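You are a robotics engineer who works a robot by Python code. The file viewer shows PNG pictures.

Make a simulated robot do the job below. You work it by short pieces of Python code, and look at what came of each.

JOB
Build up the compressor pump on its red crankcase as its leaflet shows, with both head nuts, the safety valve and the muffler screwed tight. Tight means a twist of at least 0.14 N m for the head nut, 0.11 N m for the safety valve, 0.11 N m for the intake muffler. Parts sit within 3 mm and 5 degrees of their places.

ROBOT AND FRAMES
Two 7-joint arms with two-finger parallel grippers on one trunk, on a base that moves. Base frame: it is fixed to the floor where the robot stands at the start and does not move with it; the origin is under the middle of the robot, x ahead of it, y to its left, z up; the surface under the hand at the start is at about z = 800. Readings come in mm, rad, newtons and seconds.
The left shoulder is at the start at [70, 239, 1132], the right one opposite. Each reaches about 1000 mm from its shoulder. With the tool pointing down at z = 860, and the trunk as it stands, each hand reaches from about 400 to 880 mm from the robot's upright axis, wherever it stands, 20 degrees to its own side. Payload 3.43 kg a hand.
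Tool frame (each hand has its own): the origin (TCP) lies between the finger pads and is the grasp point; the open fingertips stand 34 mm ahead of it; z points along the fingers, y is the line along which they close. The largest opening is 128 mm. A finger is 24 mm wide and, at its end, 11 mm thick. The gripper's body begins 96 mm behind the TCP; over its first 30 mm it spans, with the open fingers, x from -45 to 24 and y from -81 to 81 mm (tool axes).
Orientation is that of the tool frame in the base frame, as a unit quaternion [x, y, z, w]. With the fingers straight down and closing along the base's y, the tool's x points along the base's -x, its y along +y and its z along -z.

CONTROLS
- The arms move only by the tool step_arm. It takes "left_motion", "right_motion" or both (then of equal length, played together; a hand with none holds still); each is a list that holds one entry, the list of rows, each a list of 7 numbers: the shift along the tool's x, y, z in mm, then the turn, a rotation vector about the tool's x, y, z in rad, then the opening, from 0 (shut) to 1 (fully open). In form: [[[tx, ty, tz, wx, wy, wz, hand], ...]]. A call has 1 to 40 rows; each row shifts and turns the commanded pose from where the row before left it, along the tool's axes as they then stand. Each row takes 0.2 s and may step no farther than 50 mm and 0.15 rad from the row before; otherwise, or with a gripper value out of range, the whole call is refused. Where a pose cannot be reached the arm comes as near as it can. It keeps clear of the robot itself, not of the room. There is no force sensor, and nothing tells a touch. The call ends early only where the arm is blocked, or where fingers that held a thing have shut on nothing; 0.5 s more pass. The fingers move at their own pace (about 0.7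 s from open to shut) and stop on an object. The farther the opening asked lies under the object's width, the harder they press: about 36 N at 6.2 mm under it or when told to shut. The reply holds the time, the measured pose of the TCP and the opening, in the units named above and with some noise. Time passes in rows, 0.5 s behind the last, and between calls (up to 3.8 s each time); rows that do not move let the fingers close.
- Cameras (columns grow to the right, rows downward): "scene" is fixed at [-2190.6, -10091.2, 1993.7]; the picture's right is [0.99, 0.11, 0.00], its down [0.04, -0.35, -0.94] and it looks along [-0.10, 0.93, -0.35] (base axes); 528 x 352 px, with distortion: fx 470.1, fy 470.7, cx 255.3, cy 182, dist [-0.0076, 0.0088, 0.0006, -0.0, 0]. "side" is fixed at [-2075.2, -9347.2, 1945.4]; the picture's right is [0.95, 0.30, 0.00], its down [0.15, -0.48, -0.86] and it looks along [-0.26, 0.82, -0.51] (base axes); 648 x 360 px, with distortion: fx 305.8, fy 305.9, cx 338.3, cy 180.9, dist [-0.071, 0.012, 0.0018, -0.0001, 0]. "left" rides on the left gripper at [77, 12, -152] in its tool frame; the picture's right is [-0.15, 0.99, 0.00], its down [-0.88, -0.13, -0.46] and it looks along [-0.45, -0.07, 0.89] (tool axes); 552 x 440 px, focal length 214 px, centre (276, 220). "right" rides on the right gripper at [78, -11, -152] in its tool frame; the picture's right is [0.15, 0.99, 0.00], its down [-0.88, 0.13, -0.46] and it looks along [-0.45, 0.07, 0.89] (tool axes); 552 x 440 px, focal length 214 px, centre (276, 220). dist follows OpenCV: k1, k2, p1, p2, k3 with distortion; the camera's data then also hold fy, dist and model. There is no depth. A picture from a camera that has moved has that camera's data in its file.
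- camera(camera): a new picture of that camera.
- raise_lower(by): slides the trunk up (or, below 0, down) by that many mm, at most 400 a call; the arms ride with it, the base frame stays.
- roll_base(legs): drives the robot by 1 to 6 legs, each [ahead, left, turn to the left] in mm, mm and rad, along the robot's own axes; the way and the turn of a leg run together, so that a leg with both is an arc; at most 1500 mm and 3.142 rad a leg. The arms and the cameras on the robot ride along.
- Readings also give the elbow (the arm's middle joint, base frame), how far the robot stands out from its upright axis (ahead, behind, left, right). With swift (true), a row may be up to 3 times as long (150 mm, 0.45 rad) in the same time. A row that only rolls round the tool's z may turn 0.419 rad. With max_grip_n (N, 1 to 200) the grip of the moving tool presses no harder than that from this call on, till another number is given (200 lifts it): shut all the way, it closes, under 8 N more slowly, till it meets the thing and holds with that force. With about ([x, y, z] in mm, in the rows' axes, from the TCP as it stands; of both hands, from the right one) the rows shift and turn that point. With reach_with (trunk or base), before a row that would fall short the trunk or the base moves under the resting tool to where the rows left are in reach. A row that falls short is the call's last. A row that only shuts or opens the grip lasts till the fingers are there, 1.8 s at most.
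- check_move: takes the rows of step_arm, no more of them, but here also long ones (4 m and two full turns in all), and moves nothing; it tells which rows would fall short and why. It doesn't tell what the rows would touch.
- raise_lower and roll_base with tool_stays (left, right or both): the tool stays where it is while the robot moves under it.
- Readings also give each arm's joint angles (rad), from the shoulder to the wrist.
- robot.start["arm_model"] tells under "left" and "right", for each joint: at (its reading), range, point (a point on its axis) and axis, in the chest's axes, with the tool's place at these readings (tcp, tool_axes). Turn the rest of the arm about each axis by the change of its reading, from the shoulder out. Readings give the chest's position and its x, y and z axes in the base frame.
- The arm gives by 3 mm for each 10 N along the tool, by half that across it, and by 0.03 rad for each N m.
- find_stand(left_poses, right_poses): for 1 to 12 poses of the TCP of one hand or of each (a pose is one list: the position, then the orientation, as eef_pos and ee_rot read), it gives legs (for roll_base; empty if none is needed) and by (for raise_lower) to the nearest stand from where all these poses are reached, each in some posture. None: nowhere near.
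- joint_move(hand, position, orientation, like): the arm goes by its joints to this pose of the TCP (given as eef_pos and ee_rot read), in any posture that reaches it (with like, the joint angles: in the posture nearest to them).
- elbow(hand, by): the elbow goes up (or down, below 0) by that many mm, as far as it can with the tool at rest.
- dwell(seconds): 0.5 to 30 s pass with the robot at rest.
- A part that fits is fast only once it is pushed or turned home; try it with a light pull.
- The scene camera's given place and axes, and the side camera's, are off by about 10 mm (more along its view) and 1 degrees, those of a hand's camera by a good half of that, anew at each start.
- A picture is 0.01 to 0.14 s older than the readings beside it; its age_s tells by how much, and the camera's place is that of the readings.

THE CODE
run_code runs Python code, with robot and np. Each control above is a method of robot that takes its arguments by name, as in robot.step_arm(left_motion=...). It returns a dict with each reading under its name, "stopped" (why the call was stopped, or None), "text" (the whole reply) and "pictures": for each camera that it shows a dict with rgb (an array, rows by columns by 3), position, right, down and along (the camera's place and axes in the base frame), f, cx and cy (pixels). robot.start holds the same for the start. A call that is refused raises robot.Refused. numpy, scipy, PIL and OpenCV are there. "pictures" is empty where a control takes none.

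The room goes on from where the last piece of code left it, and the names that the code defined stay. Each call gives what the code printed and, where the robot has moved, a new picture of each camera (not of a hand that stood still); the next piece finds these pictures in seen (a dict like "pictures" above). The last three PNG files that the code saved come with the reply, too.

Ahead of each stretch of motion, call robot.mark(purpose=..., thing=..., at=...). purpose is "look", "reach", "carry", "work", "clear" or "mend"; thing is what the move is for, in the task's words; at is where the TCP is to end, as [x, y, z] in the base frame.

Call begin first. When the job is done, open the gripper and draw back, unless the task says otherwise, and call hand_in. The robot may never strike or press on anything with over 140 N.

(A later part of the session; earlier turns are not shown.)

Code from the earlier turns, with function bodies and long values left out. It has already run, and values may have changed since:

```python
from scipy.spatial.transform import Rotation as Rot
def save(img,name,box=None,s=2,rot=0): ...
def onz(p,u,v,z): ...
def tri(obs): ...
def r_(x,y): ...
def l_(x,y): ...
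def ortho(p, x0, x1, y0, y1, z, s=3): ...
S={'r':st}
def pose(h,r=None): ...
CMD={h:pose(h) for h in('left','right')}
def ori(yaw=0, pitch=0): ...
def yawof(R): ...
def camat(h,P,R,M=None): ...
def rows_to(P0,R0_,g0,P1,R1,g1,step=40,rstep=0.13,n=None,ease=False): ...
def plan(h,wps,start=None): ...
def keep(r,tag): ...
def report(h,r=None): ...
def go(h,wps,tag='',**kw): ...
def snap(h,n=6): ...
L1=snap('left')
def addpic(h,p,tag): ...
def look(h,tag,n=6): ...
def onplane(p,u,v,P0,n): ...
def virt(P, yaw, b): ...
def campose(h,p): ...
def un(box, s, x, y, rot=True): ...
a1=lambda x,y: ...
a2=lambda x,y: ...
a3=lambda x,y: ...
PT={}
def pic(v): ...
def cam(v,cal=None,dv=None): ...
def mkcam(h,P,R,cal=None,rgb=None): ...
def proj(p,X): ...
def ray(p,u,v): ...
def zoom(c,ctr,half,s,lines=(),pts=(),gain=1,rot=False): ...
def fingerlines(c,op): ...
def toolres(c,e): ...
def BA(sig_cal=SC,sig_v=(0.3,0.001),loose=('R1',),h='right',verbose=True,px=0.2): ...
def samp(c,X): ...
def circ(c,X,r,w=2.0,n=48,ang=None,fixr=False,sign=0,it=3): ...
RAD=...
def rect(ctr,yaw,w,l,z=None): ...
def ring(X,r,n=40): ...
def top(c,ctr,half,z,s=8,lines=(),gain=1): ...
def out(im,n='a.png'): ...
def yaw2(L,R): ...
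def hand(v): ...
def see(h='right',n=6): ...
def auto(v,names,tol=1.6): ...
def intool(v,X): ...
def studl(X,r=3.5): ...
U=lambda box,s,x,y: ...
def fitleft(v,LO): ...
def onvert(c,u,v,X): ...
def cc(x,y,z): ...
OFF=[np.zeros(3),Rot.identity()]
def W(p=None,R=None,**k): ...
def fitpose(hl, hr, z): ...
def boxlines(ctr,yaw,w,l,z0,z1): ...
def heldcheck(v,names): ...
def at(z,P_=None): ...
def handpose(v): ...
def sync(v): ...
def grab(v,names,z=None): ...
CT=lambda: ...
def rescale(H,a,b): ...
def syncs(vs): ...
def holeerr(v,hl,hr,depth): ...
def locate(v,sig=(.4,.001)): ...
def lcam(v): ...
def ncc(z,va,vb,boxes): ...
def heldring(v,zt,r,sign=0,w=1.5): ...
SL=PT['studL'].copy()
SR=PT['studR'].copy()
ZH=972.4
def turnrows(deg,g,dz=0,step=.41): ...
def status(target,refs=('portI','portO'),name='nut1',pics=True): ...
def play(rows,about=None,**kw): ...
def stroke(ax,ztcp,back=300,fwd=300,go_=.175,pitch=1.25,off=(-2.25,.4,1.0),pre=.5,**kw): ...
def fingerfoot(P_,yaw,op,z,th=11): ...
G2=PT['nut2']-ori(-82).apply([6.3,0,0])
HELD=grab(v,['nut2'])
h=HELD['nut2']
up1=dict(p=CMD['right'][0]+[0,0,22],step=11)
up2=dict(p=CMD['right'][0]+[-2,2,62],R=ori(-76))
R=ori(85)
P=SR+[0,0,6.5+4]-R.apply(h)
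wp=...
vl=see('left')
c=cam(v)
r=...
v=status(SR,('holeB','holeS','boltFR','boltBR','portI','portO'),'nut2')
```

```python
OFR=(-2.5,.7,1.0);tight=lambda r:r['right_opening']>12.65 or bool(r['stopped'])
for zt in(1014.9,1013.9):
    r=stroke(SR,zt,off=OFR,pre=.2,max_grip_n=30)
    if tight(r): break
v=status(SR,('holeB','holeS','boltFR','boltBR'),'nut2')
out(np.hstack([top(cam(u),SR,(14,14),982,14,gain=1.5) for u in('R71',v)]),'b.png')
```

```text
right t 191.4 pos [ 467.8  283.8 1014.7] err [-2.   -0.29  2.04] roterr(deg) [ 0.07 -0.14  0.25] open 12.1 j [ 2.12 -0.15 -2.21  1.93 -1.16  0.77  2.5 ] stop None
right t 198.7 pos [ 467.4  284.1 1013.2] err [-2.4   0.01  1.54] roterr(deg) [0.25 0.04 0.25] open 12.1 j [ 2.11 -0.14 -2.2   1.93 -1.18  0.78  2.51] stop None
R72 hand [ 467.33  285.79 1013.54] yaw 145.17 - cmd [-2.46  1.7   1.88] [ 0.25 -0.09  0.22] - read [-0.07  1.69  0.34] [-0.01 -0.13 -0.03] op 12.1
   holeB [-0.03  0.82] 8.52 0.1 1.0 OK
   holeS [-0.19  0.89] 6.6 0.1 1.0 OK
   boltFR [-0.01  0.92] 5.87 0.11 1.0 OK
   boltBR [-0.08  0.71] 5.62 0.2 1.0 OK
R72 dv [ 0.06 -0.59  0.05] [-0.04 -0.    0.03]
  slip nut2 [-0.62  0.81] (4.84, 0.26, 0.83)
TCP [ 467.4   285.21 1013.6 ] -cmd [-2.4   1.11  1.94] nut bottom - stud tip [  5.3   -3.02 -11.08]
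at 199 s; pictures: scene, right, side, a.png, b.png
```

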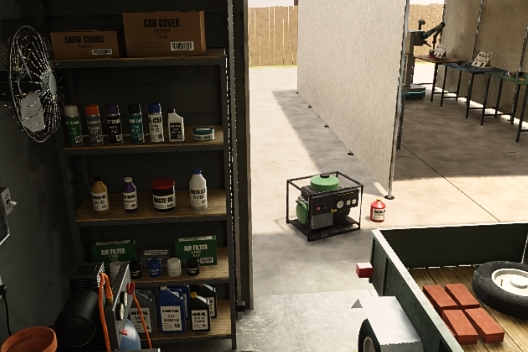

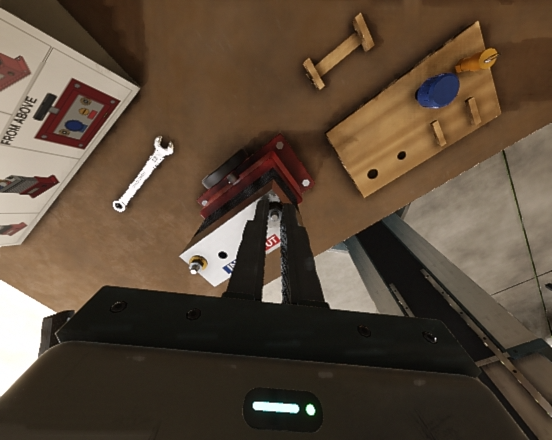

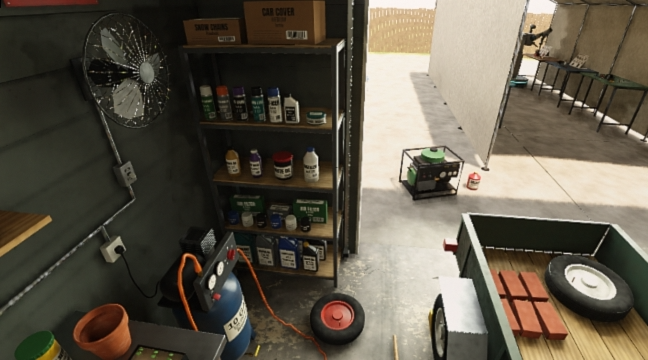

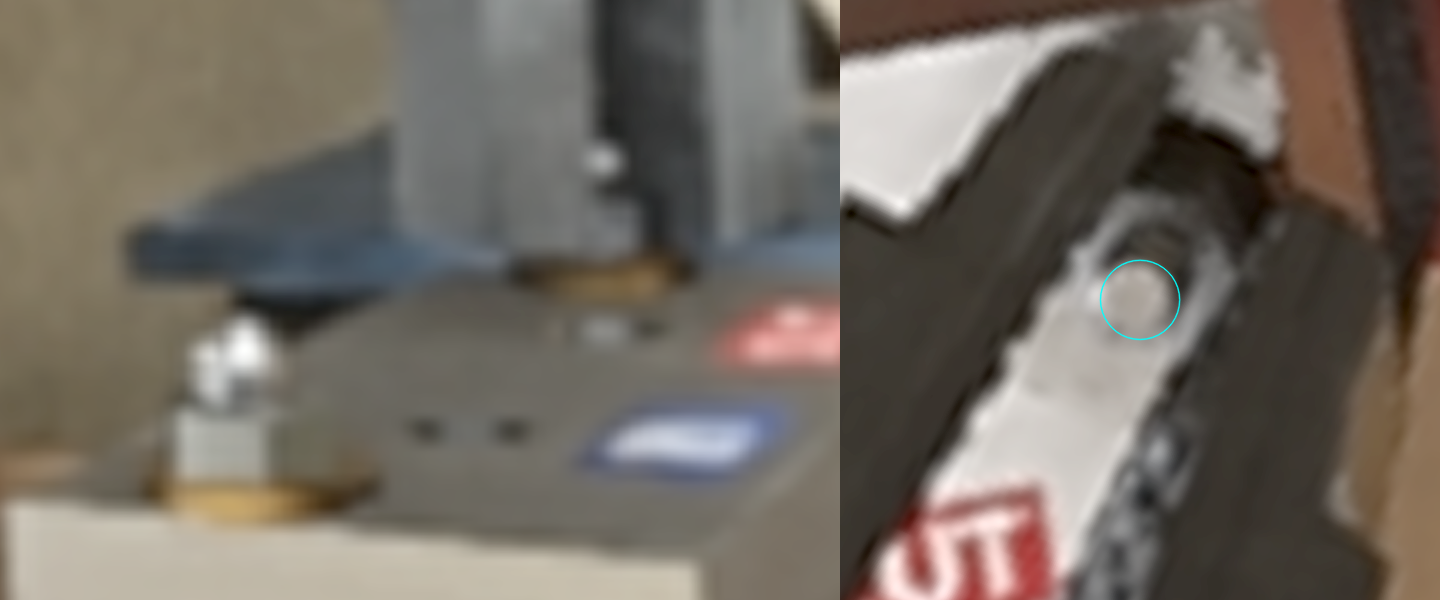

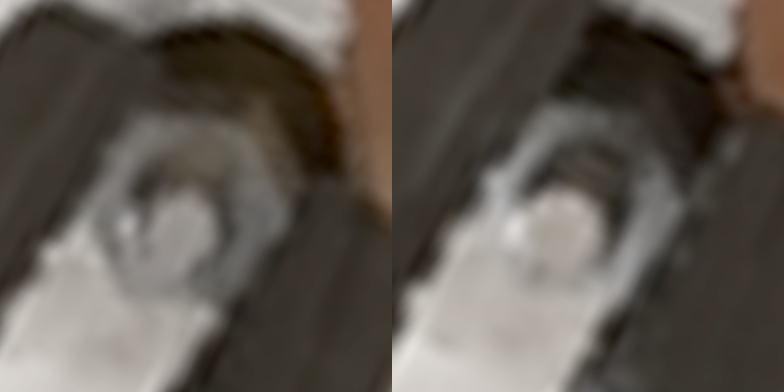

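```python
tight=lambda r:r['right_opening']>12.45 or bool(r['stopped'])
r=stroke(SR,1012.8,off=OFR,pre=.2);tot=0
if not tight(r):
    r=stroke(SR,1011.9,fwd=160,off=OFR,pre=.1);tot=160
    while not tight(r) and tot<300:
        r=play(turnrows(70,0,.2));tot+=70
print('turned',tot)
v=status(SR,('holeB','holeS','boltFR','boltBR'),'nut2')
out(np.hstack([top(cam(u),SR,(14,14),981,14,gain=1.5) for u in('R72',v)]),'b.png')
```

```text
right t 206.2 pos [ 468.3  284.6 1011.7] err [-1.5   0.51  1.14] roterr(deg) [ 0.    0.   -0.12] open 12.1 j [ 2.09 -0.13 -2.19  1.93 -1.19  0.8   2.52] stop None
right t 212.5 pos [ 467.7  284.9 1011.6] err [-2.1   0.81  1.36] roterr(deg) [0.05 0.25 0.42] open 12.1 j [ 1.87 -0.01 -1.97  1.92 -1.4   1.1   0.17] stop None
right t 213.8 pos [ 467.8  284.8 1011.3] err [-2.    0.71  1.26] roterr(deg) [-0.11 -0.03  0.33] open 12.1 j [ 1.96 -0.05 -2.06  1.93 -1.33  0.98  1.37] stop None
right t 215.0 pos [ 466.3  285.7 1009.8] err [-3.5   1.61 -0.04] roterr(deg) [-0.11  0.03  0.39] open 13.4 j [ 2.07 -0.12 -2.17  1.92 -1.22  0.83  2.53] stop None
turned 300
R73 hand [ 466.96  286.11 1010.58] yaw 145.31 - cmd [-2.84  2.02  0.73] [-0.07  0.06  0.36] - read [0.66 0.41 0.78] [ 0.04  0.03 -0.03] op 13.4
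   holeB [0.01 0.67] 8.58 0.1 1.0 OK
   holeS [0.08 0.72] 6.57 0.1 1.0 OK
   boltFR [0.2  0.39] 5.79 0.12 1.0 OK
   boltBR [-0.03  0.3 ] 5.57 0.1 1.0 OK
R73 dv [ 0.02 -0.3   0.27] [-0.03  0.    0.03]
  slip nut2 [-1.19  1.3 ] (4.99, 0.31, 0.65)
TCP [ 466.98  285.81 1010.85] -cmd [-2.81  1.71  1.  ] nut bottom - stud tip [  4.8   -2.6  -13.83]
at 215 s; pictures: scene, side, a.png, b.png
```

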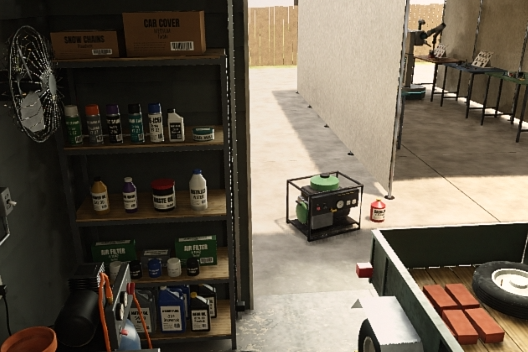

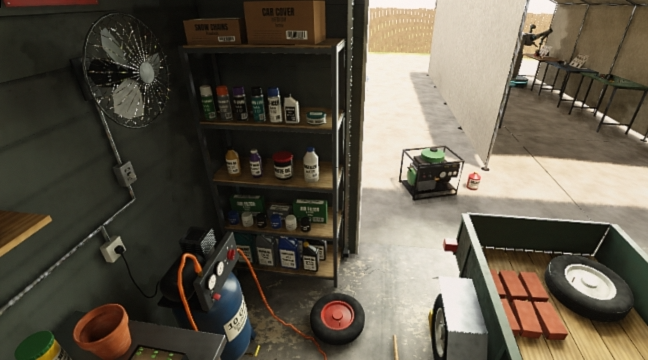

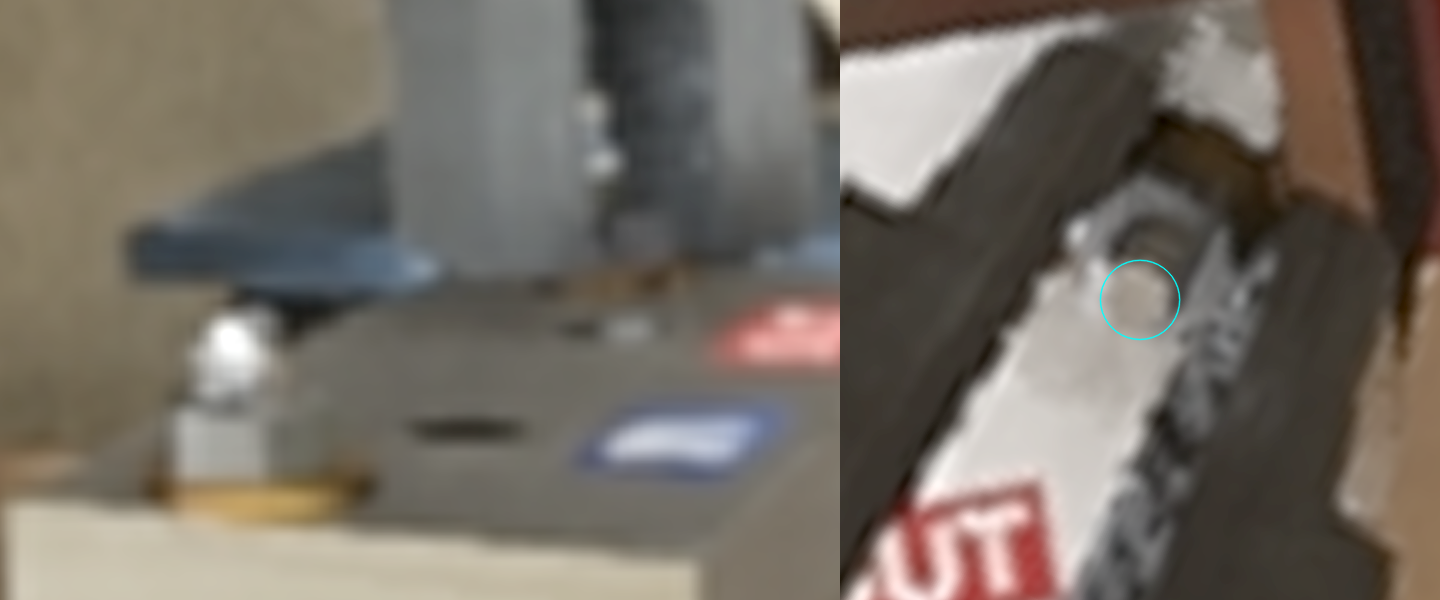

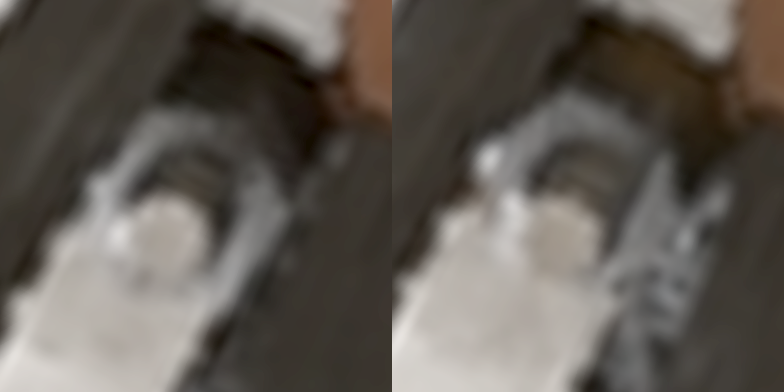

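```python
for n,r0,vs in(('sv',9.5,['R53','R54','R71','R72','R73','R4','R3']),('muf',15.5,['R53','R54','R42','R48','R67','R68'])):
    for it in range(2):
        ob=[]
        for v in vs:
            Y=circ(cam(v),PT[n],r0,w=1.6)
            if it: print(n,v,Y)
            if Y[2]<.3 and Y[3]>.7: ob.append((cam(v),*proj(cam(v),Y[0])[0]))
        PT[n],e=tri(ob)
    print(n,PT[n],e)
sv=PT['sv'];mu=PT['muf']
Ls=[ring(sv,9.5),ring(sv-[0,0,14],9.5),ring(at(821,sv),8),ring(at(814.8,sv),9.8),ring(mu,15.5),ring(mu-[0,0,3],18.5),ring(mu-[0,0,27],18.5),ring(at(814.8,mu),8.5)]
out(np.hstack([zoom(cam('R54'),(112,112),(80,72),5,Ls,gain=1.3),zoom(cam('R68'),(335,235),(50,72),5,Ls,gain=1.3)]))
out(zoom(cam('R73'),(460,75),(45,40),10,Ls,gain=1.3),'b.png')
out(zoom(dict(L1,k1=0),(325,50),(85,50),7,rot=True),'c.png')
```

```text
sv R53 (array([483.65,  -2.32, 855.53]), 9.79, 0.11, 1.0)
sv R54 (array([484.41,  -2.96, 855.53]), 9.82, 0.12, 0.94)
sv R71 (array([483.98,  -2.04, 855.53]), 9.85, 0.19, 0.96)
sv R72 (array([483.62,  -2.19, 855.53]), 9.91, 0.18, 0.98)
sv R73 (array([483.71,  -2.22, 855.53]), 9.9, 0.12, 0.98)
sv R4 (array([483.89,  -1.92, 855.53]), 9.87, 0.11, 0.94)
sv R3 (array([484.01,  -2.49, 855.53]), 9.86, 0.11, 0.83)
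sv [483.85  -2.32 855.53] [0.2, 0.7, 0.2, 0.3, 0.2, 0.3, 0.2]
muf R53 (array([474.9 ,  51.52, 864.15]), 15.49, 0.2, 0.85)
muf R54 (array([475.52,  51.29, 864.15]), 15.5, 0.2, 0.88)
muf R42 (array([474.3 ,  52.06, 864.15]), 14.76, 0.18, 0.9)
muf R48 (array([474.25,  52.16, 864.15]), 14.84, 0.12, 0.79)
muf R67 (array([475.03,  51.36, 864.15]), 15.54, 0.28, 0.83)
muf R68 (array([474.49,  51.7 , 864.15]), 15.25, 0.2, 0.92)
muf [474.9   51.46 863.81] [0.2, 0.7, 0.5, 0.4, 0.3, 0.2]
at 215 s; pictures: a.png, b.png, c.png
```

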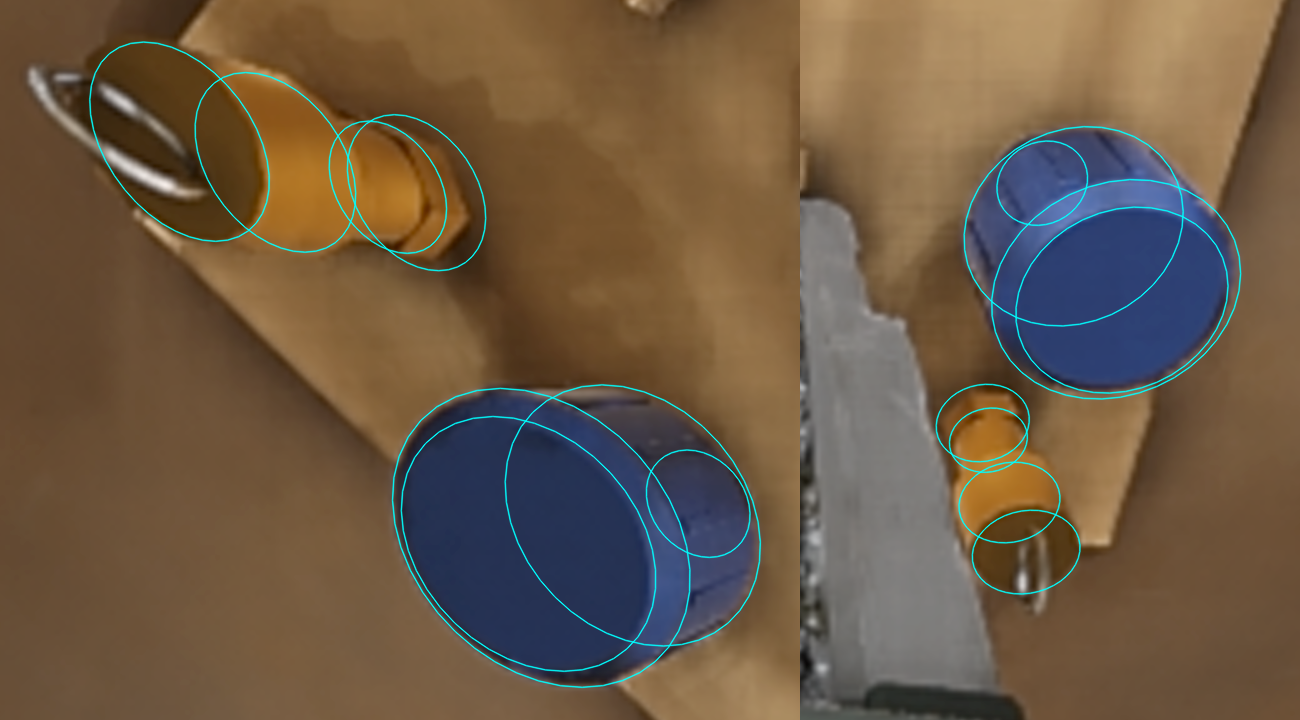

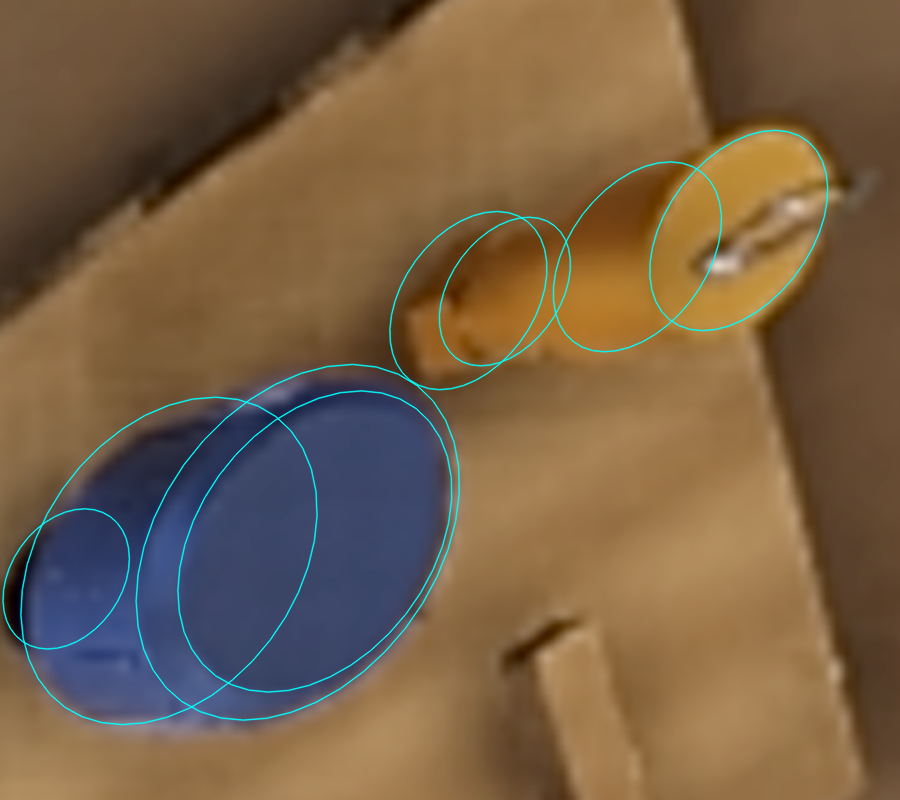

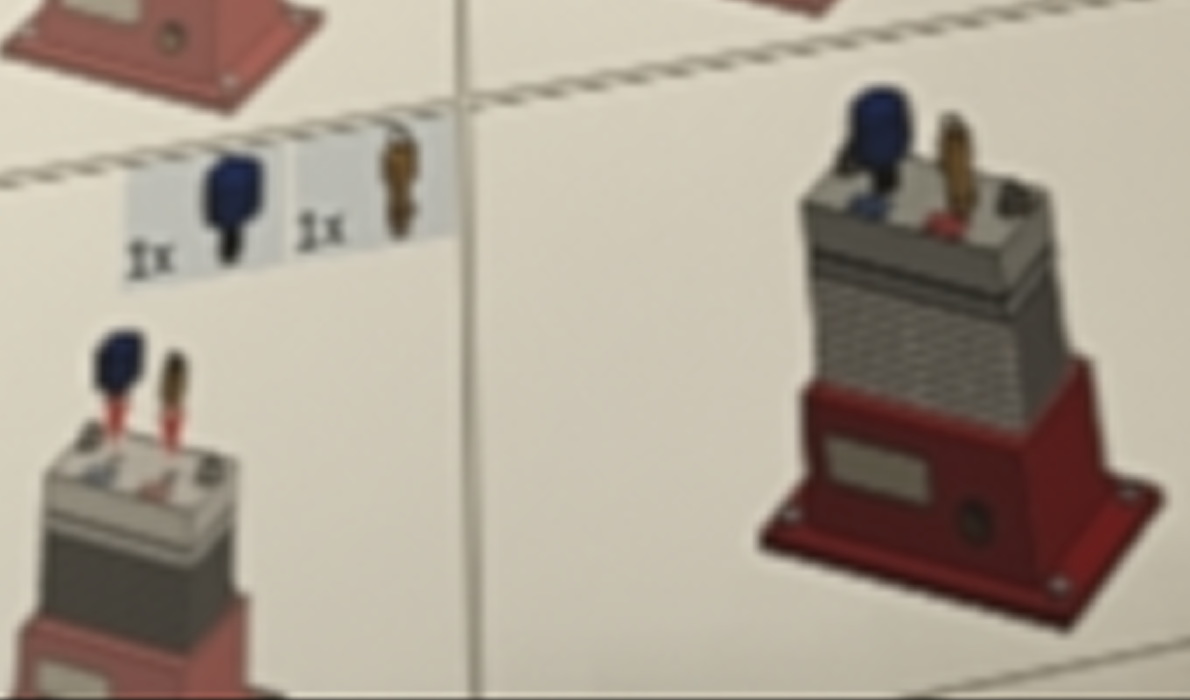

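```python
robot.mark(purpose='clear',thing='head nut',at=[468,270,1040])
play([[0,0,0,0,0,0,.175]]);OFF[0]=np.array([-2.3,.6,1.2]);OFF[1]=Rot.from_rotvec(np.radians([-.1,.1,.15]))
go('right',[W(at(1034,SR),step=23),W([469,268,1040],ori(-207),g=.2,rstep=.145)])
v=see();vl=see('left');auto(v,['holeB','holeS','boltFR','boltBR']);locate(v)
out(np.hstack([zoom(lcam(vl),(150,205),(35,25),12,rot=True,gain=1.3),top(cam(v),SR,(25,25),981,12,gain=1.5)]))
robot.mark(purpose='reach',thing='safety valve',at=list(at(874,sv)))
syncs(['R67','R68','R42'])
wp=[W([476,140,1015],ori(-148),rstep=.145),W([483,10,945],ori(-90),g=.26,rstep=.145),W(at(912,sv),ori(-80),step=20)]
go('right',wp)
RAD['sv']=9.9
v=see();auto(v,['holeB','holeS'],3);locate(v);c=cam(v);print(c['P']-sv,yawof(c['R']));print(circ(c,sv,9.9))
out(top(c,sv,(40,70),855.5,7,[ring(sv,9.9)]+fingerfoot(c['P'],yawof(c['R']),33,855.5),gain=1.3),'b.png')
```

```text
right t 215.5 pos [ 466.9  282.8 1010.9] err [-2.9  -1.29  1.06] roterr(deg) [-0.07  0.14  0.25] open 22.3 j [ 2.07 -0.12 -2.17  1.92 -1.22  0.83  2.53] stop None
right t 216.7 pos [ 468.2  268.5 1039.4] err [-3.1  1.1  0.6] roterr(deg) [-0.46  0.07  0.44] open 25.3 j [ 2.1  -0.06 -2.12  1.97 -1.2   0.89  2.38] stop None
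R74 hand [ 467.9   269.36 1040.44] yaw 153.27 - cmd [-3.4   1.96  1.64] [-0.41  0.14  0.42] - read [-0.3   0.86  1.04] [ 0.05  0.08 -0.02] op 25.3
   holeB [ 0.02 -0.45] 8.47 0.11 1.0 OK
   holeS [-0.03 -0.73] 6.53 0.09 1.0 OK
   boltFR [ 0.25 -0.4 ] 5.74 0.11 1.0 OK
   boltBR [ 0.23 -0.53] 5.9 0.3 1.0 OK
R74 dv [-0.15  0.31 -0.13] [0.04 0.01 0.01]
off [-2.06  0.19  1.29] [-0.12  0.07  0.08]
right t 220.8 pos [485.3  -1.7 912.8] err [-0.62  0.81  2.09] roterr(deg) [0.05 0.09 0.38] open 31.7 j [ 1.68  0.68 -2.18  2.36 -1.92  1.14  0.16] stop None
R75 hand [485.25  -2.2  912.48] yaw -79.77 - cmd [-0.67  0.31  1.76] [-0.04  0.07  0.31] - read [-0.05 -0.5  -0.32] [-0.08 -0.02 -0.07] op 31.7
   holeS [0.55 0.15] 6.7 0.09 1.0 OK
R75 dv [-0.41 -0.11  0.09] [-0.    0.02  0.02]
[ 0.98  0.01 57.03] -79.74903318123603
(array([484.04,  -2.29, 855.53]), 9.69, 0.1, 0.9)
at 221 s; pictures: scene, right, side, a.png, b.png
```

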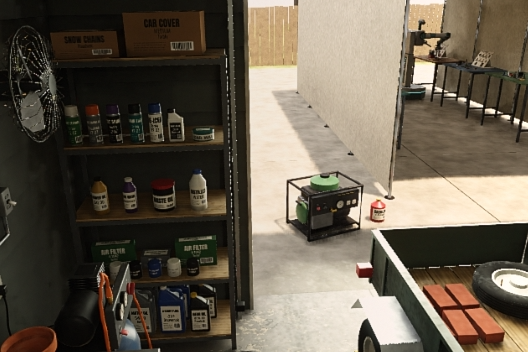

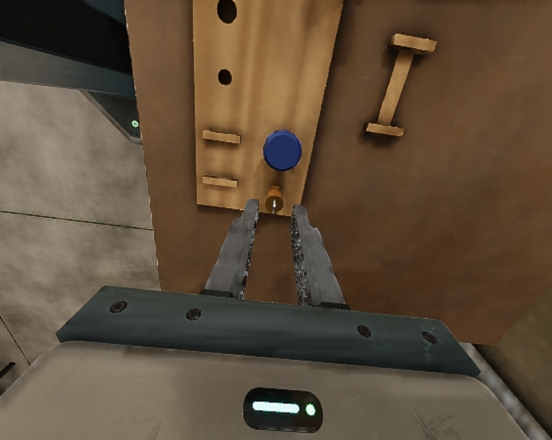

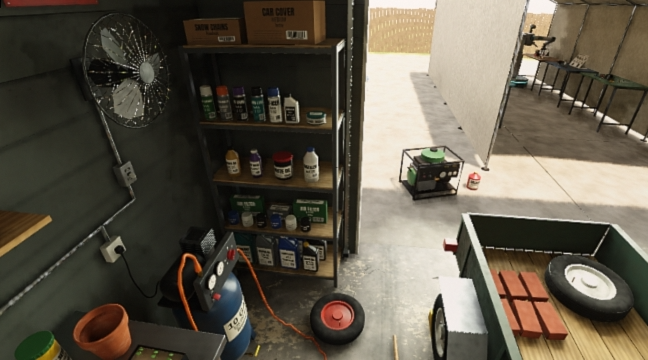

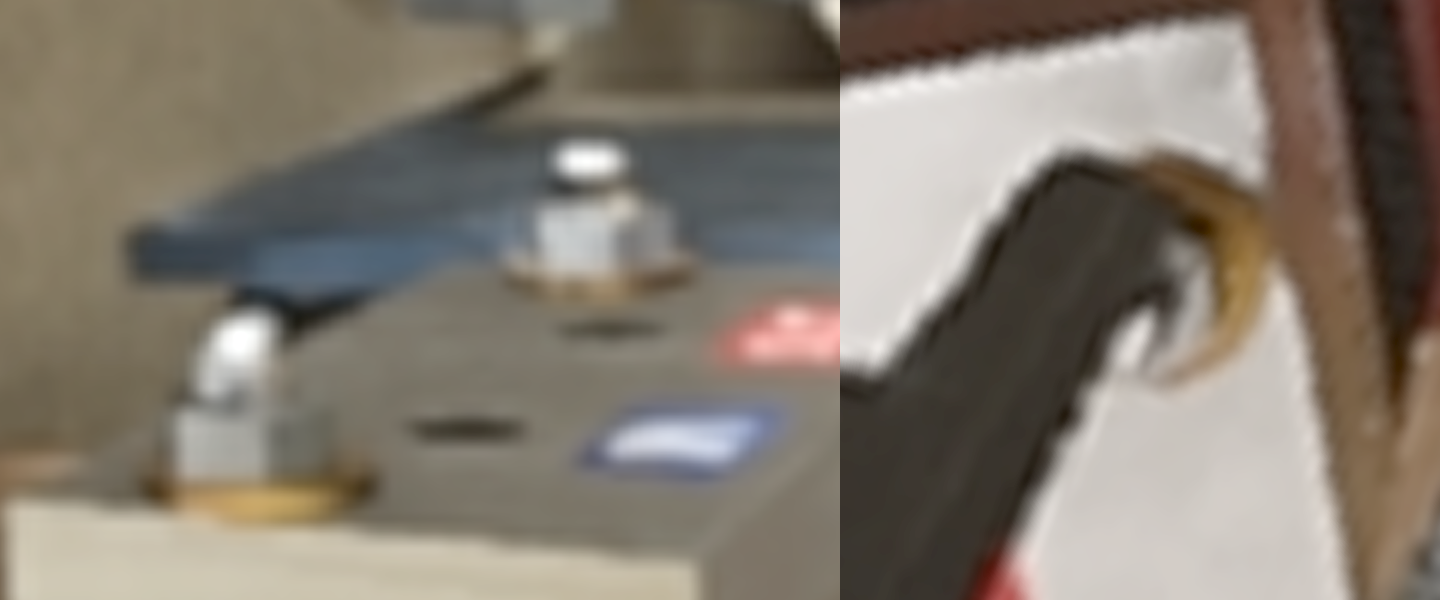

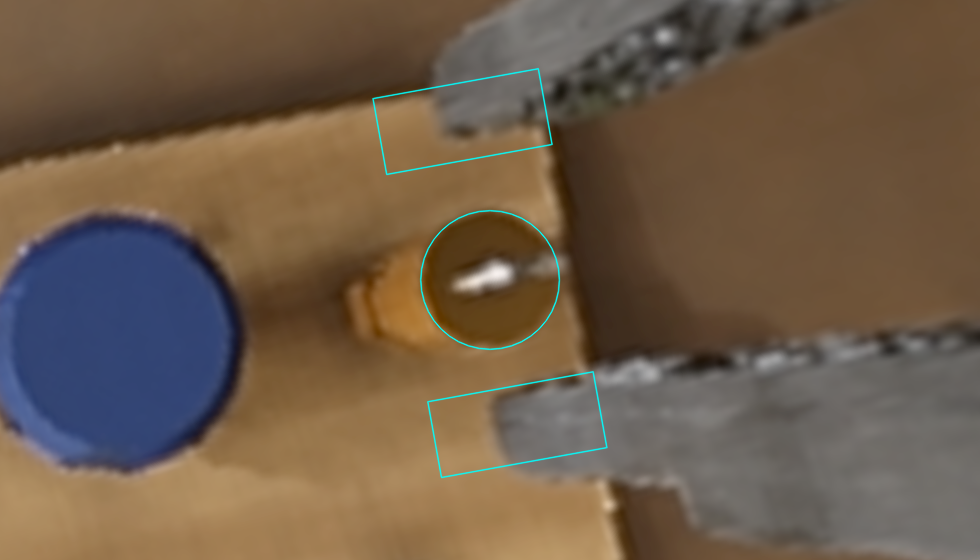

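```python
syncs(['R75','R75','R68'])
r=go('right',[W(at(873.6,sv)+[.1,0,0],ori(-80),g=.22,step=13)])
go('right',[dict(g=0,n=1)],max_grip_n=26)
v=see();auto(v,['holeB','holeS'],2.5);locate(v);c=cam(v);print(c['P'])
HELD=grab(v,['sv']);h=HELD['sv'];hb=c['R'].inv().apply(at(814.8,sv)-c['P']);print('shoulder',hb)
out(top(c,sv,(30,45),855.5,10,[ring(sv,9.9)],gain=1.3),'c.png')
assert 17<S['r']['right_opening']<21
up1=dict(p=CMD['right'][0]+[0,0,24],step=12);up2=dict(p=CMD['right'][0]+[0,3,80],R=ori(-70))
OFF[0]=np.array([-2.3,.6,.8]);OFF[1]=Rot.from_rotvec(np.radians([-.05,.05,.05]))
R=ori(85);PO=PT['portO'].copy();P=PO+[0,0,19]-R.apply([h[0],h[1],hb[2]])
wp=[up1,up2,W([472,110,1045],ori(-5),rstep=.145),W([458,235,1082],ori(60),rstep=.145),W(P+[0,-3,22],R,rstep=.145),W(P,R,n=2)]
robot.mark(purpose='carry',thing='safety valve',at=list(P-[0,0,15]))
go('right',wp)
v=see();vl=see('left');auto(v,['holeB','holeS','boltFR','boltBR'],3);locate(v);heldcheck(v,HELD)
c=cam(v);print('shoulder - port',c['P']+c['R'].apply([h[0],h[1],hb[2]])-PO,c['P']+c['R'].apply(hb)-PO,circ(c,SR,2.9,w=1),SR)
out(zoom(lcam(vl),(145,220),(40,40),12,rot=True,gain=1.3))
out(top(c,PO,(40,60),ZH,8,[ring(PO,5.2),ring(SR,3.3)],1.5),'b.png')
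```

```text
off [-1.29  0.13  1.37] [-0.05  0.1   0.24]
right t 222.0 pos [484.5  -2.9 874.6] err [-0.74 -0.45  2.37] roterr(deg) [-0.06  0.26  0.54] open 28.5 j [ 1.59  0.67 -2.2   2.31 -2.01  1.12  0.17] stop None
right t 223.2 pos [484.4  -3.1 874.3] err [-0.84 -0.65  2.07] roterr(deg) [-0.22  0.25  0.46] open 18.9 j [ 1.59  0.67 -2.2   2.31 -2.    1.12  0.17] stop None
R76 hand [484.23  -2.77 874.48] yaw -79.84 - cmd [-1.02 -0.32  2.26] [-0.18  0.28  0.39] - read [-0.17  0.33  0.18] [ 0.05  0.03 -0.07] op 18.9
   holeS [-0.09 -0.24] 6.82 0.09 1.0 OK
R76 dv [ 0.06  0.21 -0.  ] [ 0.   -0.   -0.01]
[484.29  -2.56 874.48]
   sv [ 0.62 -0.33] (9.78, 0.14, 0.85) [-0.09  0.23 18.95]
shoulder [ 0.41 -0.19 59.68]
right t 228.9 pos [ 453.5  311.4 1051.9] err [-2.9   0.57  1.59] roterr(deg) [-0.14 -0.19  0.43] open 18.9 j [ 1.81 -0.03 -1.78  1.89 -1.41  1.29 -2.59] stop None
R77 hand [ 453.6   311.46 1052.46] yaw 85.35 - cmd [-2.79  0.63  2.15] [-0.06 -0.24  0.4 ] - read [0.1  0.06 0.56] [ 0.08 -0.05 -0.03] op 18.9
   holeB [-0.05  0.08] 8.6 0.1 1.0 OK
   boltFR [0.03 0.19] 5.86 0.19 1.0 OK
   boltBR [0.11 0.33] 5.92 0.18 1.0 OK
R77 dv [-0.01 -0.14 -0.15] [-0.01  0.   -0.  ]
  slip sv [ 0.08 -0.22] (9.83, 0.12, 0.96)
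shoulder - port [-0.21 -0.13 20.2 ] [ 0.17 -0.66 20.2 ] (array([468.19, 284.7 , 988.48]), 3.35, 0.11, 0.85) [467.3  284.79 988.48]
at 229 s; pictures: scene, right, side, c.png, a.png, b.png
```

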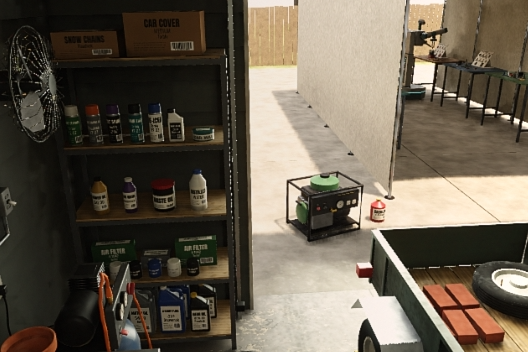

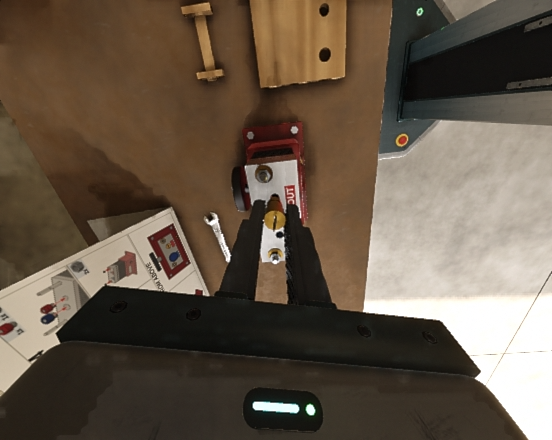

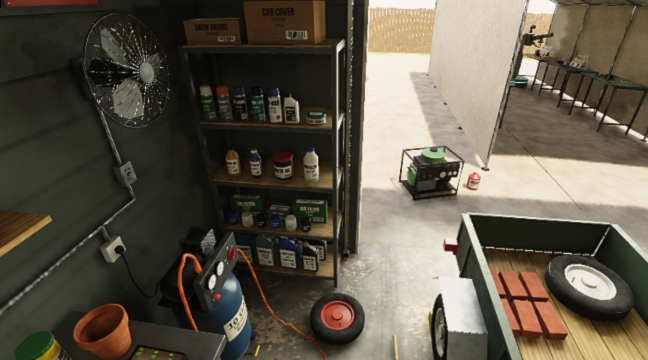

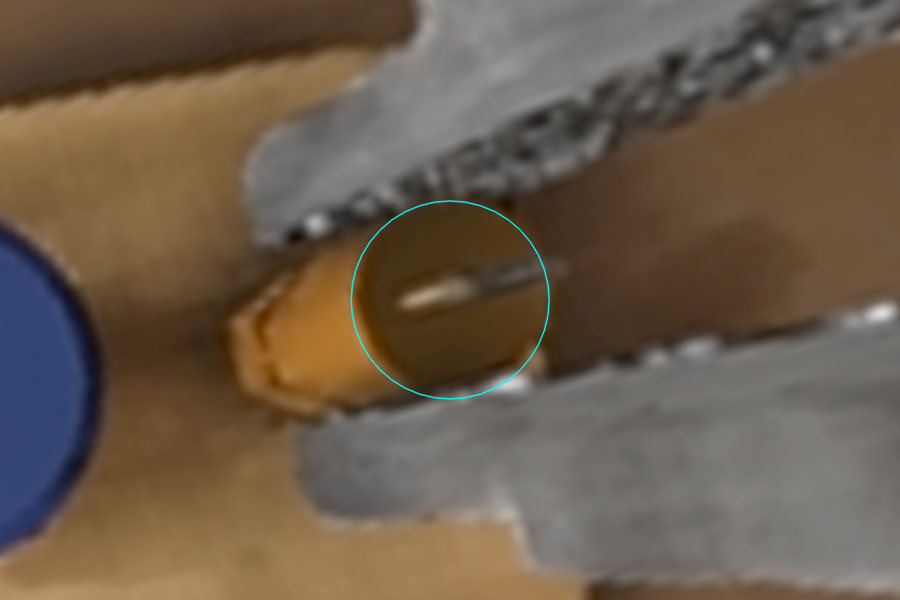

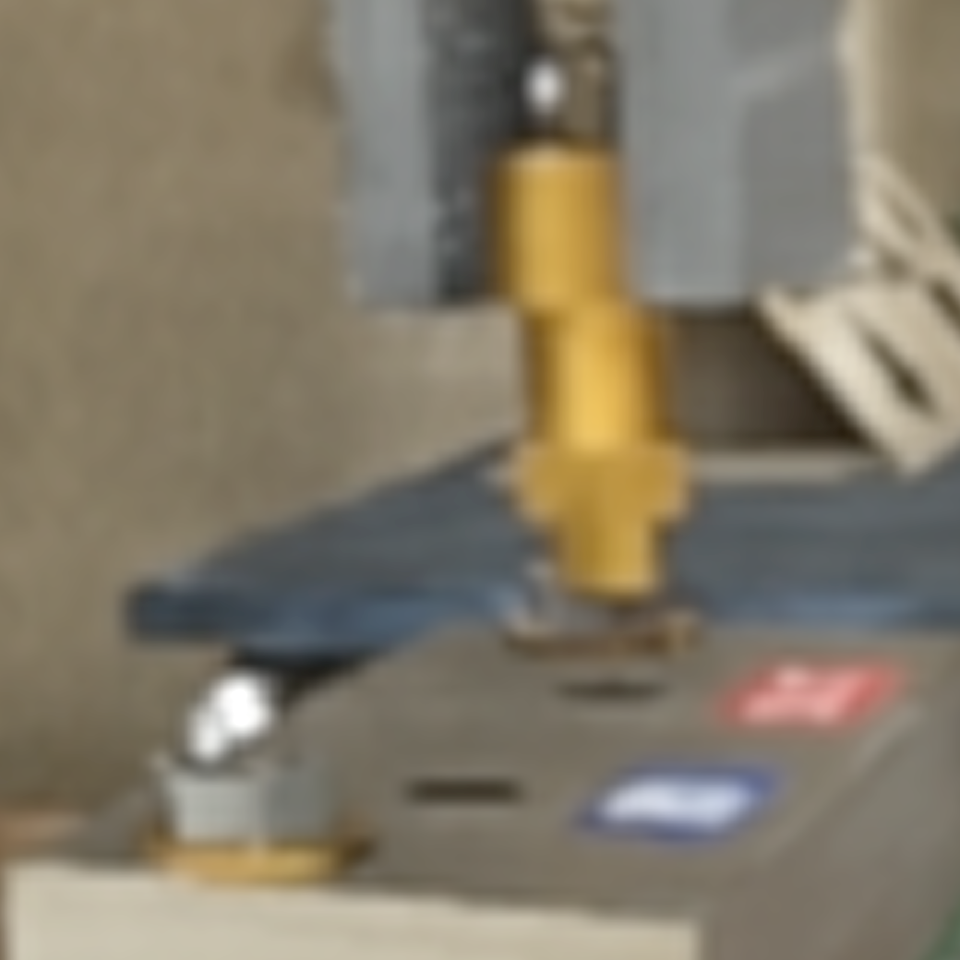

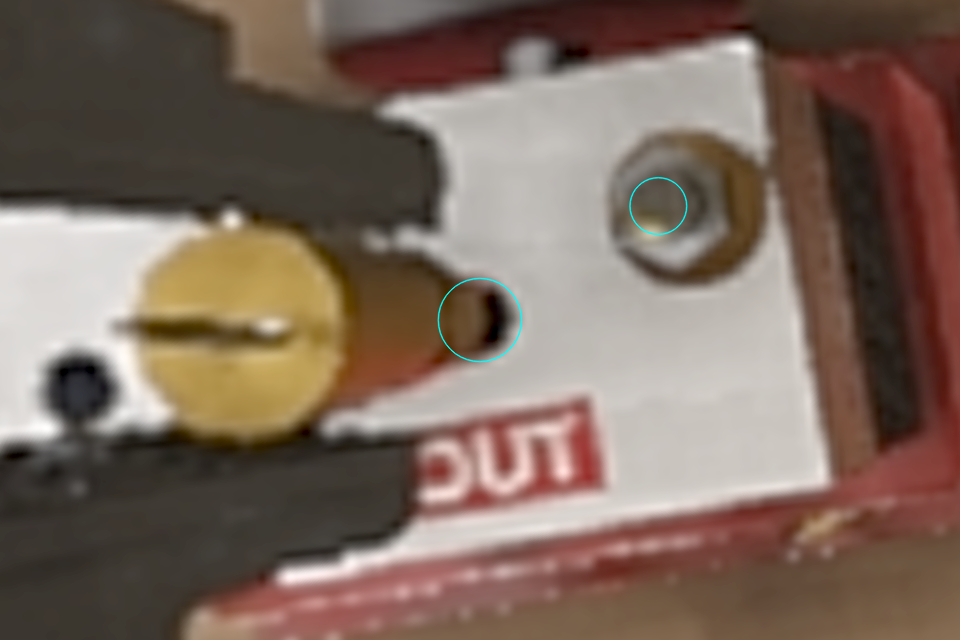

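```python
c0=CMD['right'][0].copy()
go('right',[dict(p=c0+[.2,.7,-8.5],n=1),dict(p=c0+[.2,.7,-15],n=3)])
def status2(port,name,hb,lc=(140,205)):
    v=see();vl=see('left');auto(v,['holeB','holeS','boltFR','boltBR','boltBL'],3);locate(v);heldcheck(v,[name]);c=cam(v)
    print('TCP',c['P'],'-cmd',c['P']-CMD['right'][0],'shoulder - port',c['P']+c['R'].apply(hb)-port)
    out(np.hstack([zoom(lcam(vl),lc,(30,35),10,rot=True,gain=1.3),top(c,port,(35,35),c['P'][2]-HELD[name][2],10,gain=1.5)]));return v
v=status2(PO,'sv',hb)
```

```text
right t 230.1 pos [ 453.4  312.8 1037.1] err [-3.2   1.27  1.79] roterr(deg) [-0.14 -0.19  0.43] open 18.9 j [ 1.79 -0.04 -1.8   1.88 -1.43  1.28 -2.58] stop None
R78 hand [ 453.97  313.29 1037.47] yaw 85.32 - cmd [-2.63  1.76  2.16] [-0.15 -0.31  0.37] - read [0.57 0.49 0.37] [-0.   -0.12 -0.06] op 18.9
   holeB [0.57 0.54] 8.67 0.1 1.0 OK
   boltFR [0.63 0.5 ] 5.82 0.1 1.0 OK
   boltBR [0.61 0.55] 5.85 0.18 1.0 OK
   boltBL [-1.96 -0.36] 5.97 0.25 0.54 -
R78 dv [-0.4  -0.37  0.01] [-0.03  0.03 -0.01]
  slip sv [ 0.08 -0.22] (9.83, 0.19, 0.98)
TCP [ 453.57  312.92 1037.48] -cmd [-3.03  1.39  2.17] shoulder - port [0.18 0.83 5.37]
at 230 s; pictures: scene, right, side, a.png
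```

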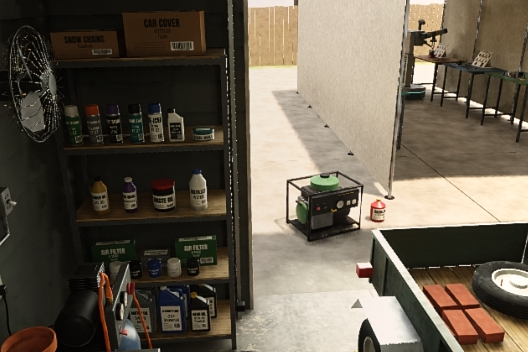

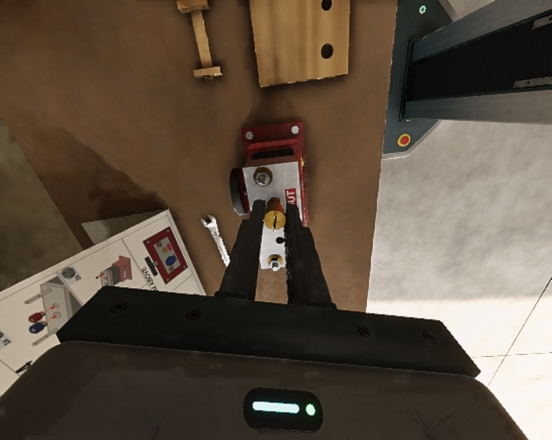

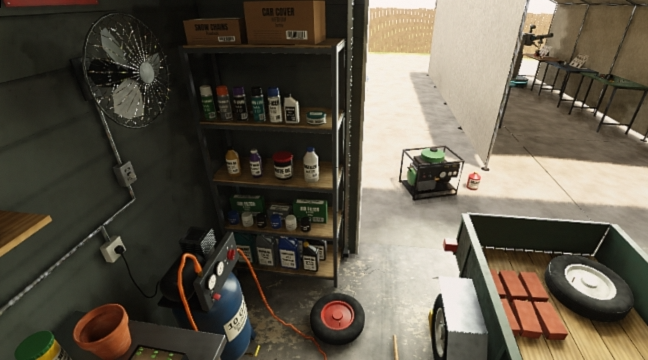

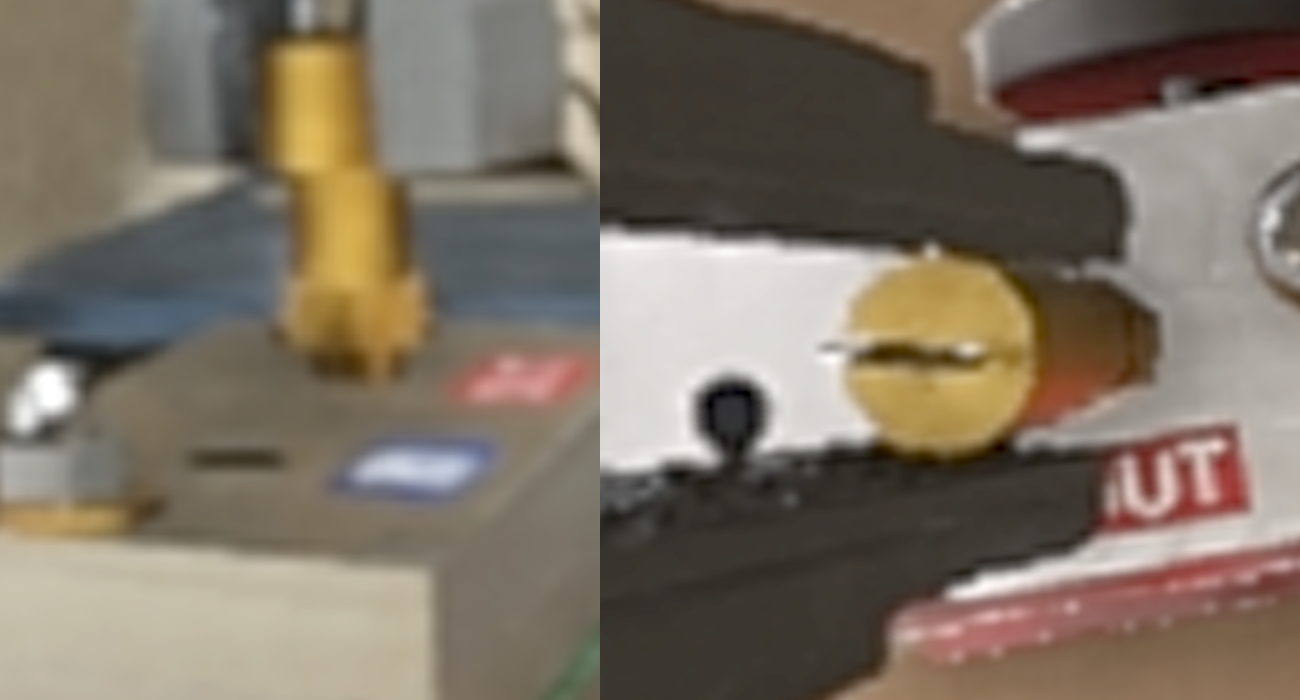

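```python
robot.mark(purpose='work',thing='safety valve',at=[PO[0],PO[1],1032])
go('right',[dict(p=CMD['right'][0]+[.1,-.4,-3.2],n=2)])
v=status2(PO,'sv',hb);import shutil;shutil.copy('a.png','b.png')
r=play(turnrows(300,0,1.2))
v=status2(PO,'sv',hb)
```

```text
right t 230.8 pos [ 454.6  311.8 1035.9] err [-2.1   0.67  3.79] roterr(deg) [-0.23 -0.27  0.43] open 18.9 j [ 1.79 -0.04 -1.81  1.88 -1.44  1.28 -2.58] stop None
R79 hand [ 454.51  312.37 1036.28] yaw 85.31 - cmd [-2.19  1.24  4.17] [-0.11 -0.32  0.36] - read [-0.09  0.57  0.38] [ 0.12 -0.06 -0.07] op 18.9
   holeB [0.84 0.51] 8.68 0.1 1.0 OK
   boltFR [0.85 0.37] 5.86 0.1 1.0 OK
   boltBR [0.81 0.45] 5.66 0.19 1.0 OK
   boltBL [ 3.98 -0.53] 6.21 0.26 0.5 -
R79 dv [-0.55 -0.3   0.09] [-0.03  0.05 -0.01]
  slip sv [ 0.19 -0.38] (9.82, 0.19, 0.94)
TCP [ 453.96  312.07 1036.37] -cmd [-2.74  0.94  4.26] shoulder - port [0.57 0.02 4.26]
right t 234.1 pos [ 453.9  312.4 1034.9] err [-2.8   1.27  3.99] roterr(deg) [-0.08 -0.06  0.61] open 18.9 j [ 2.26 -0.27 -2.27  1.88 -0.89  0.67  2.33] stop None
R80 hand [ 453.56  312.73 1035.51] yaw 145.47 - cmd [-3.14  1.6   4.6 ] [-0.04  0.02  0.52] - read [-0.34  0.33  0.61] [ 0.04  0.08 -0.09] op 18.9
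   holeB [-0.43  0.48] 8.54 0.11 1.0 OK
   holeS [-0.57  0.13] 6.64 0.1 1.0 OK
   boltFR [-0.25  0.54] 5.72 0.11 1.0 OK
   boltBR [-0.32  0.55] 5.67 0.2 1.0 OK
   boltBL [0.54 0.91] 5.45 0.22 0.71 -
R80 dv [ 0.2  -0.39 -0.22] [-0.01 -0.02  0.01]
  slip sv [ 0.15 -0.02] (9.87, 0.19, 0.94)
TCP [ 453.76  312.34 1035.29] -cmd [-2.93  1.21  4.38] shoulder - port [0.38 0.72 3.18]
at 234 s; pictures: scene, right, side, b.png, a.png
```

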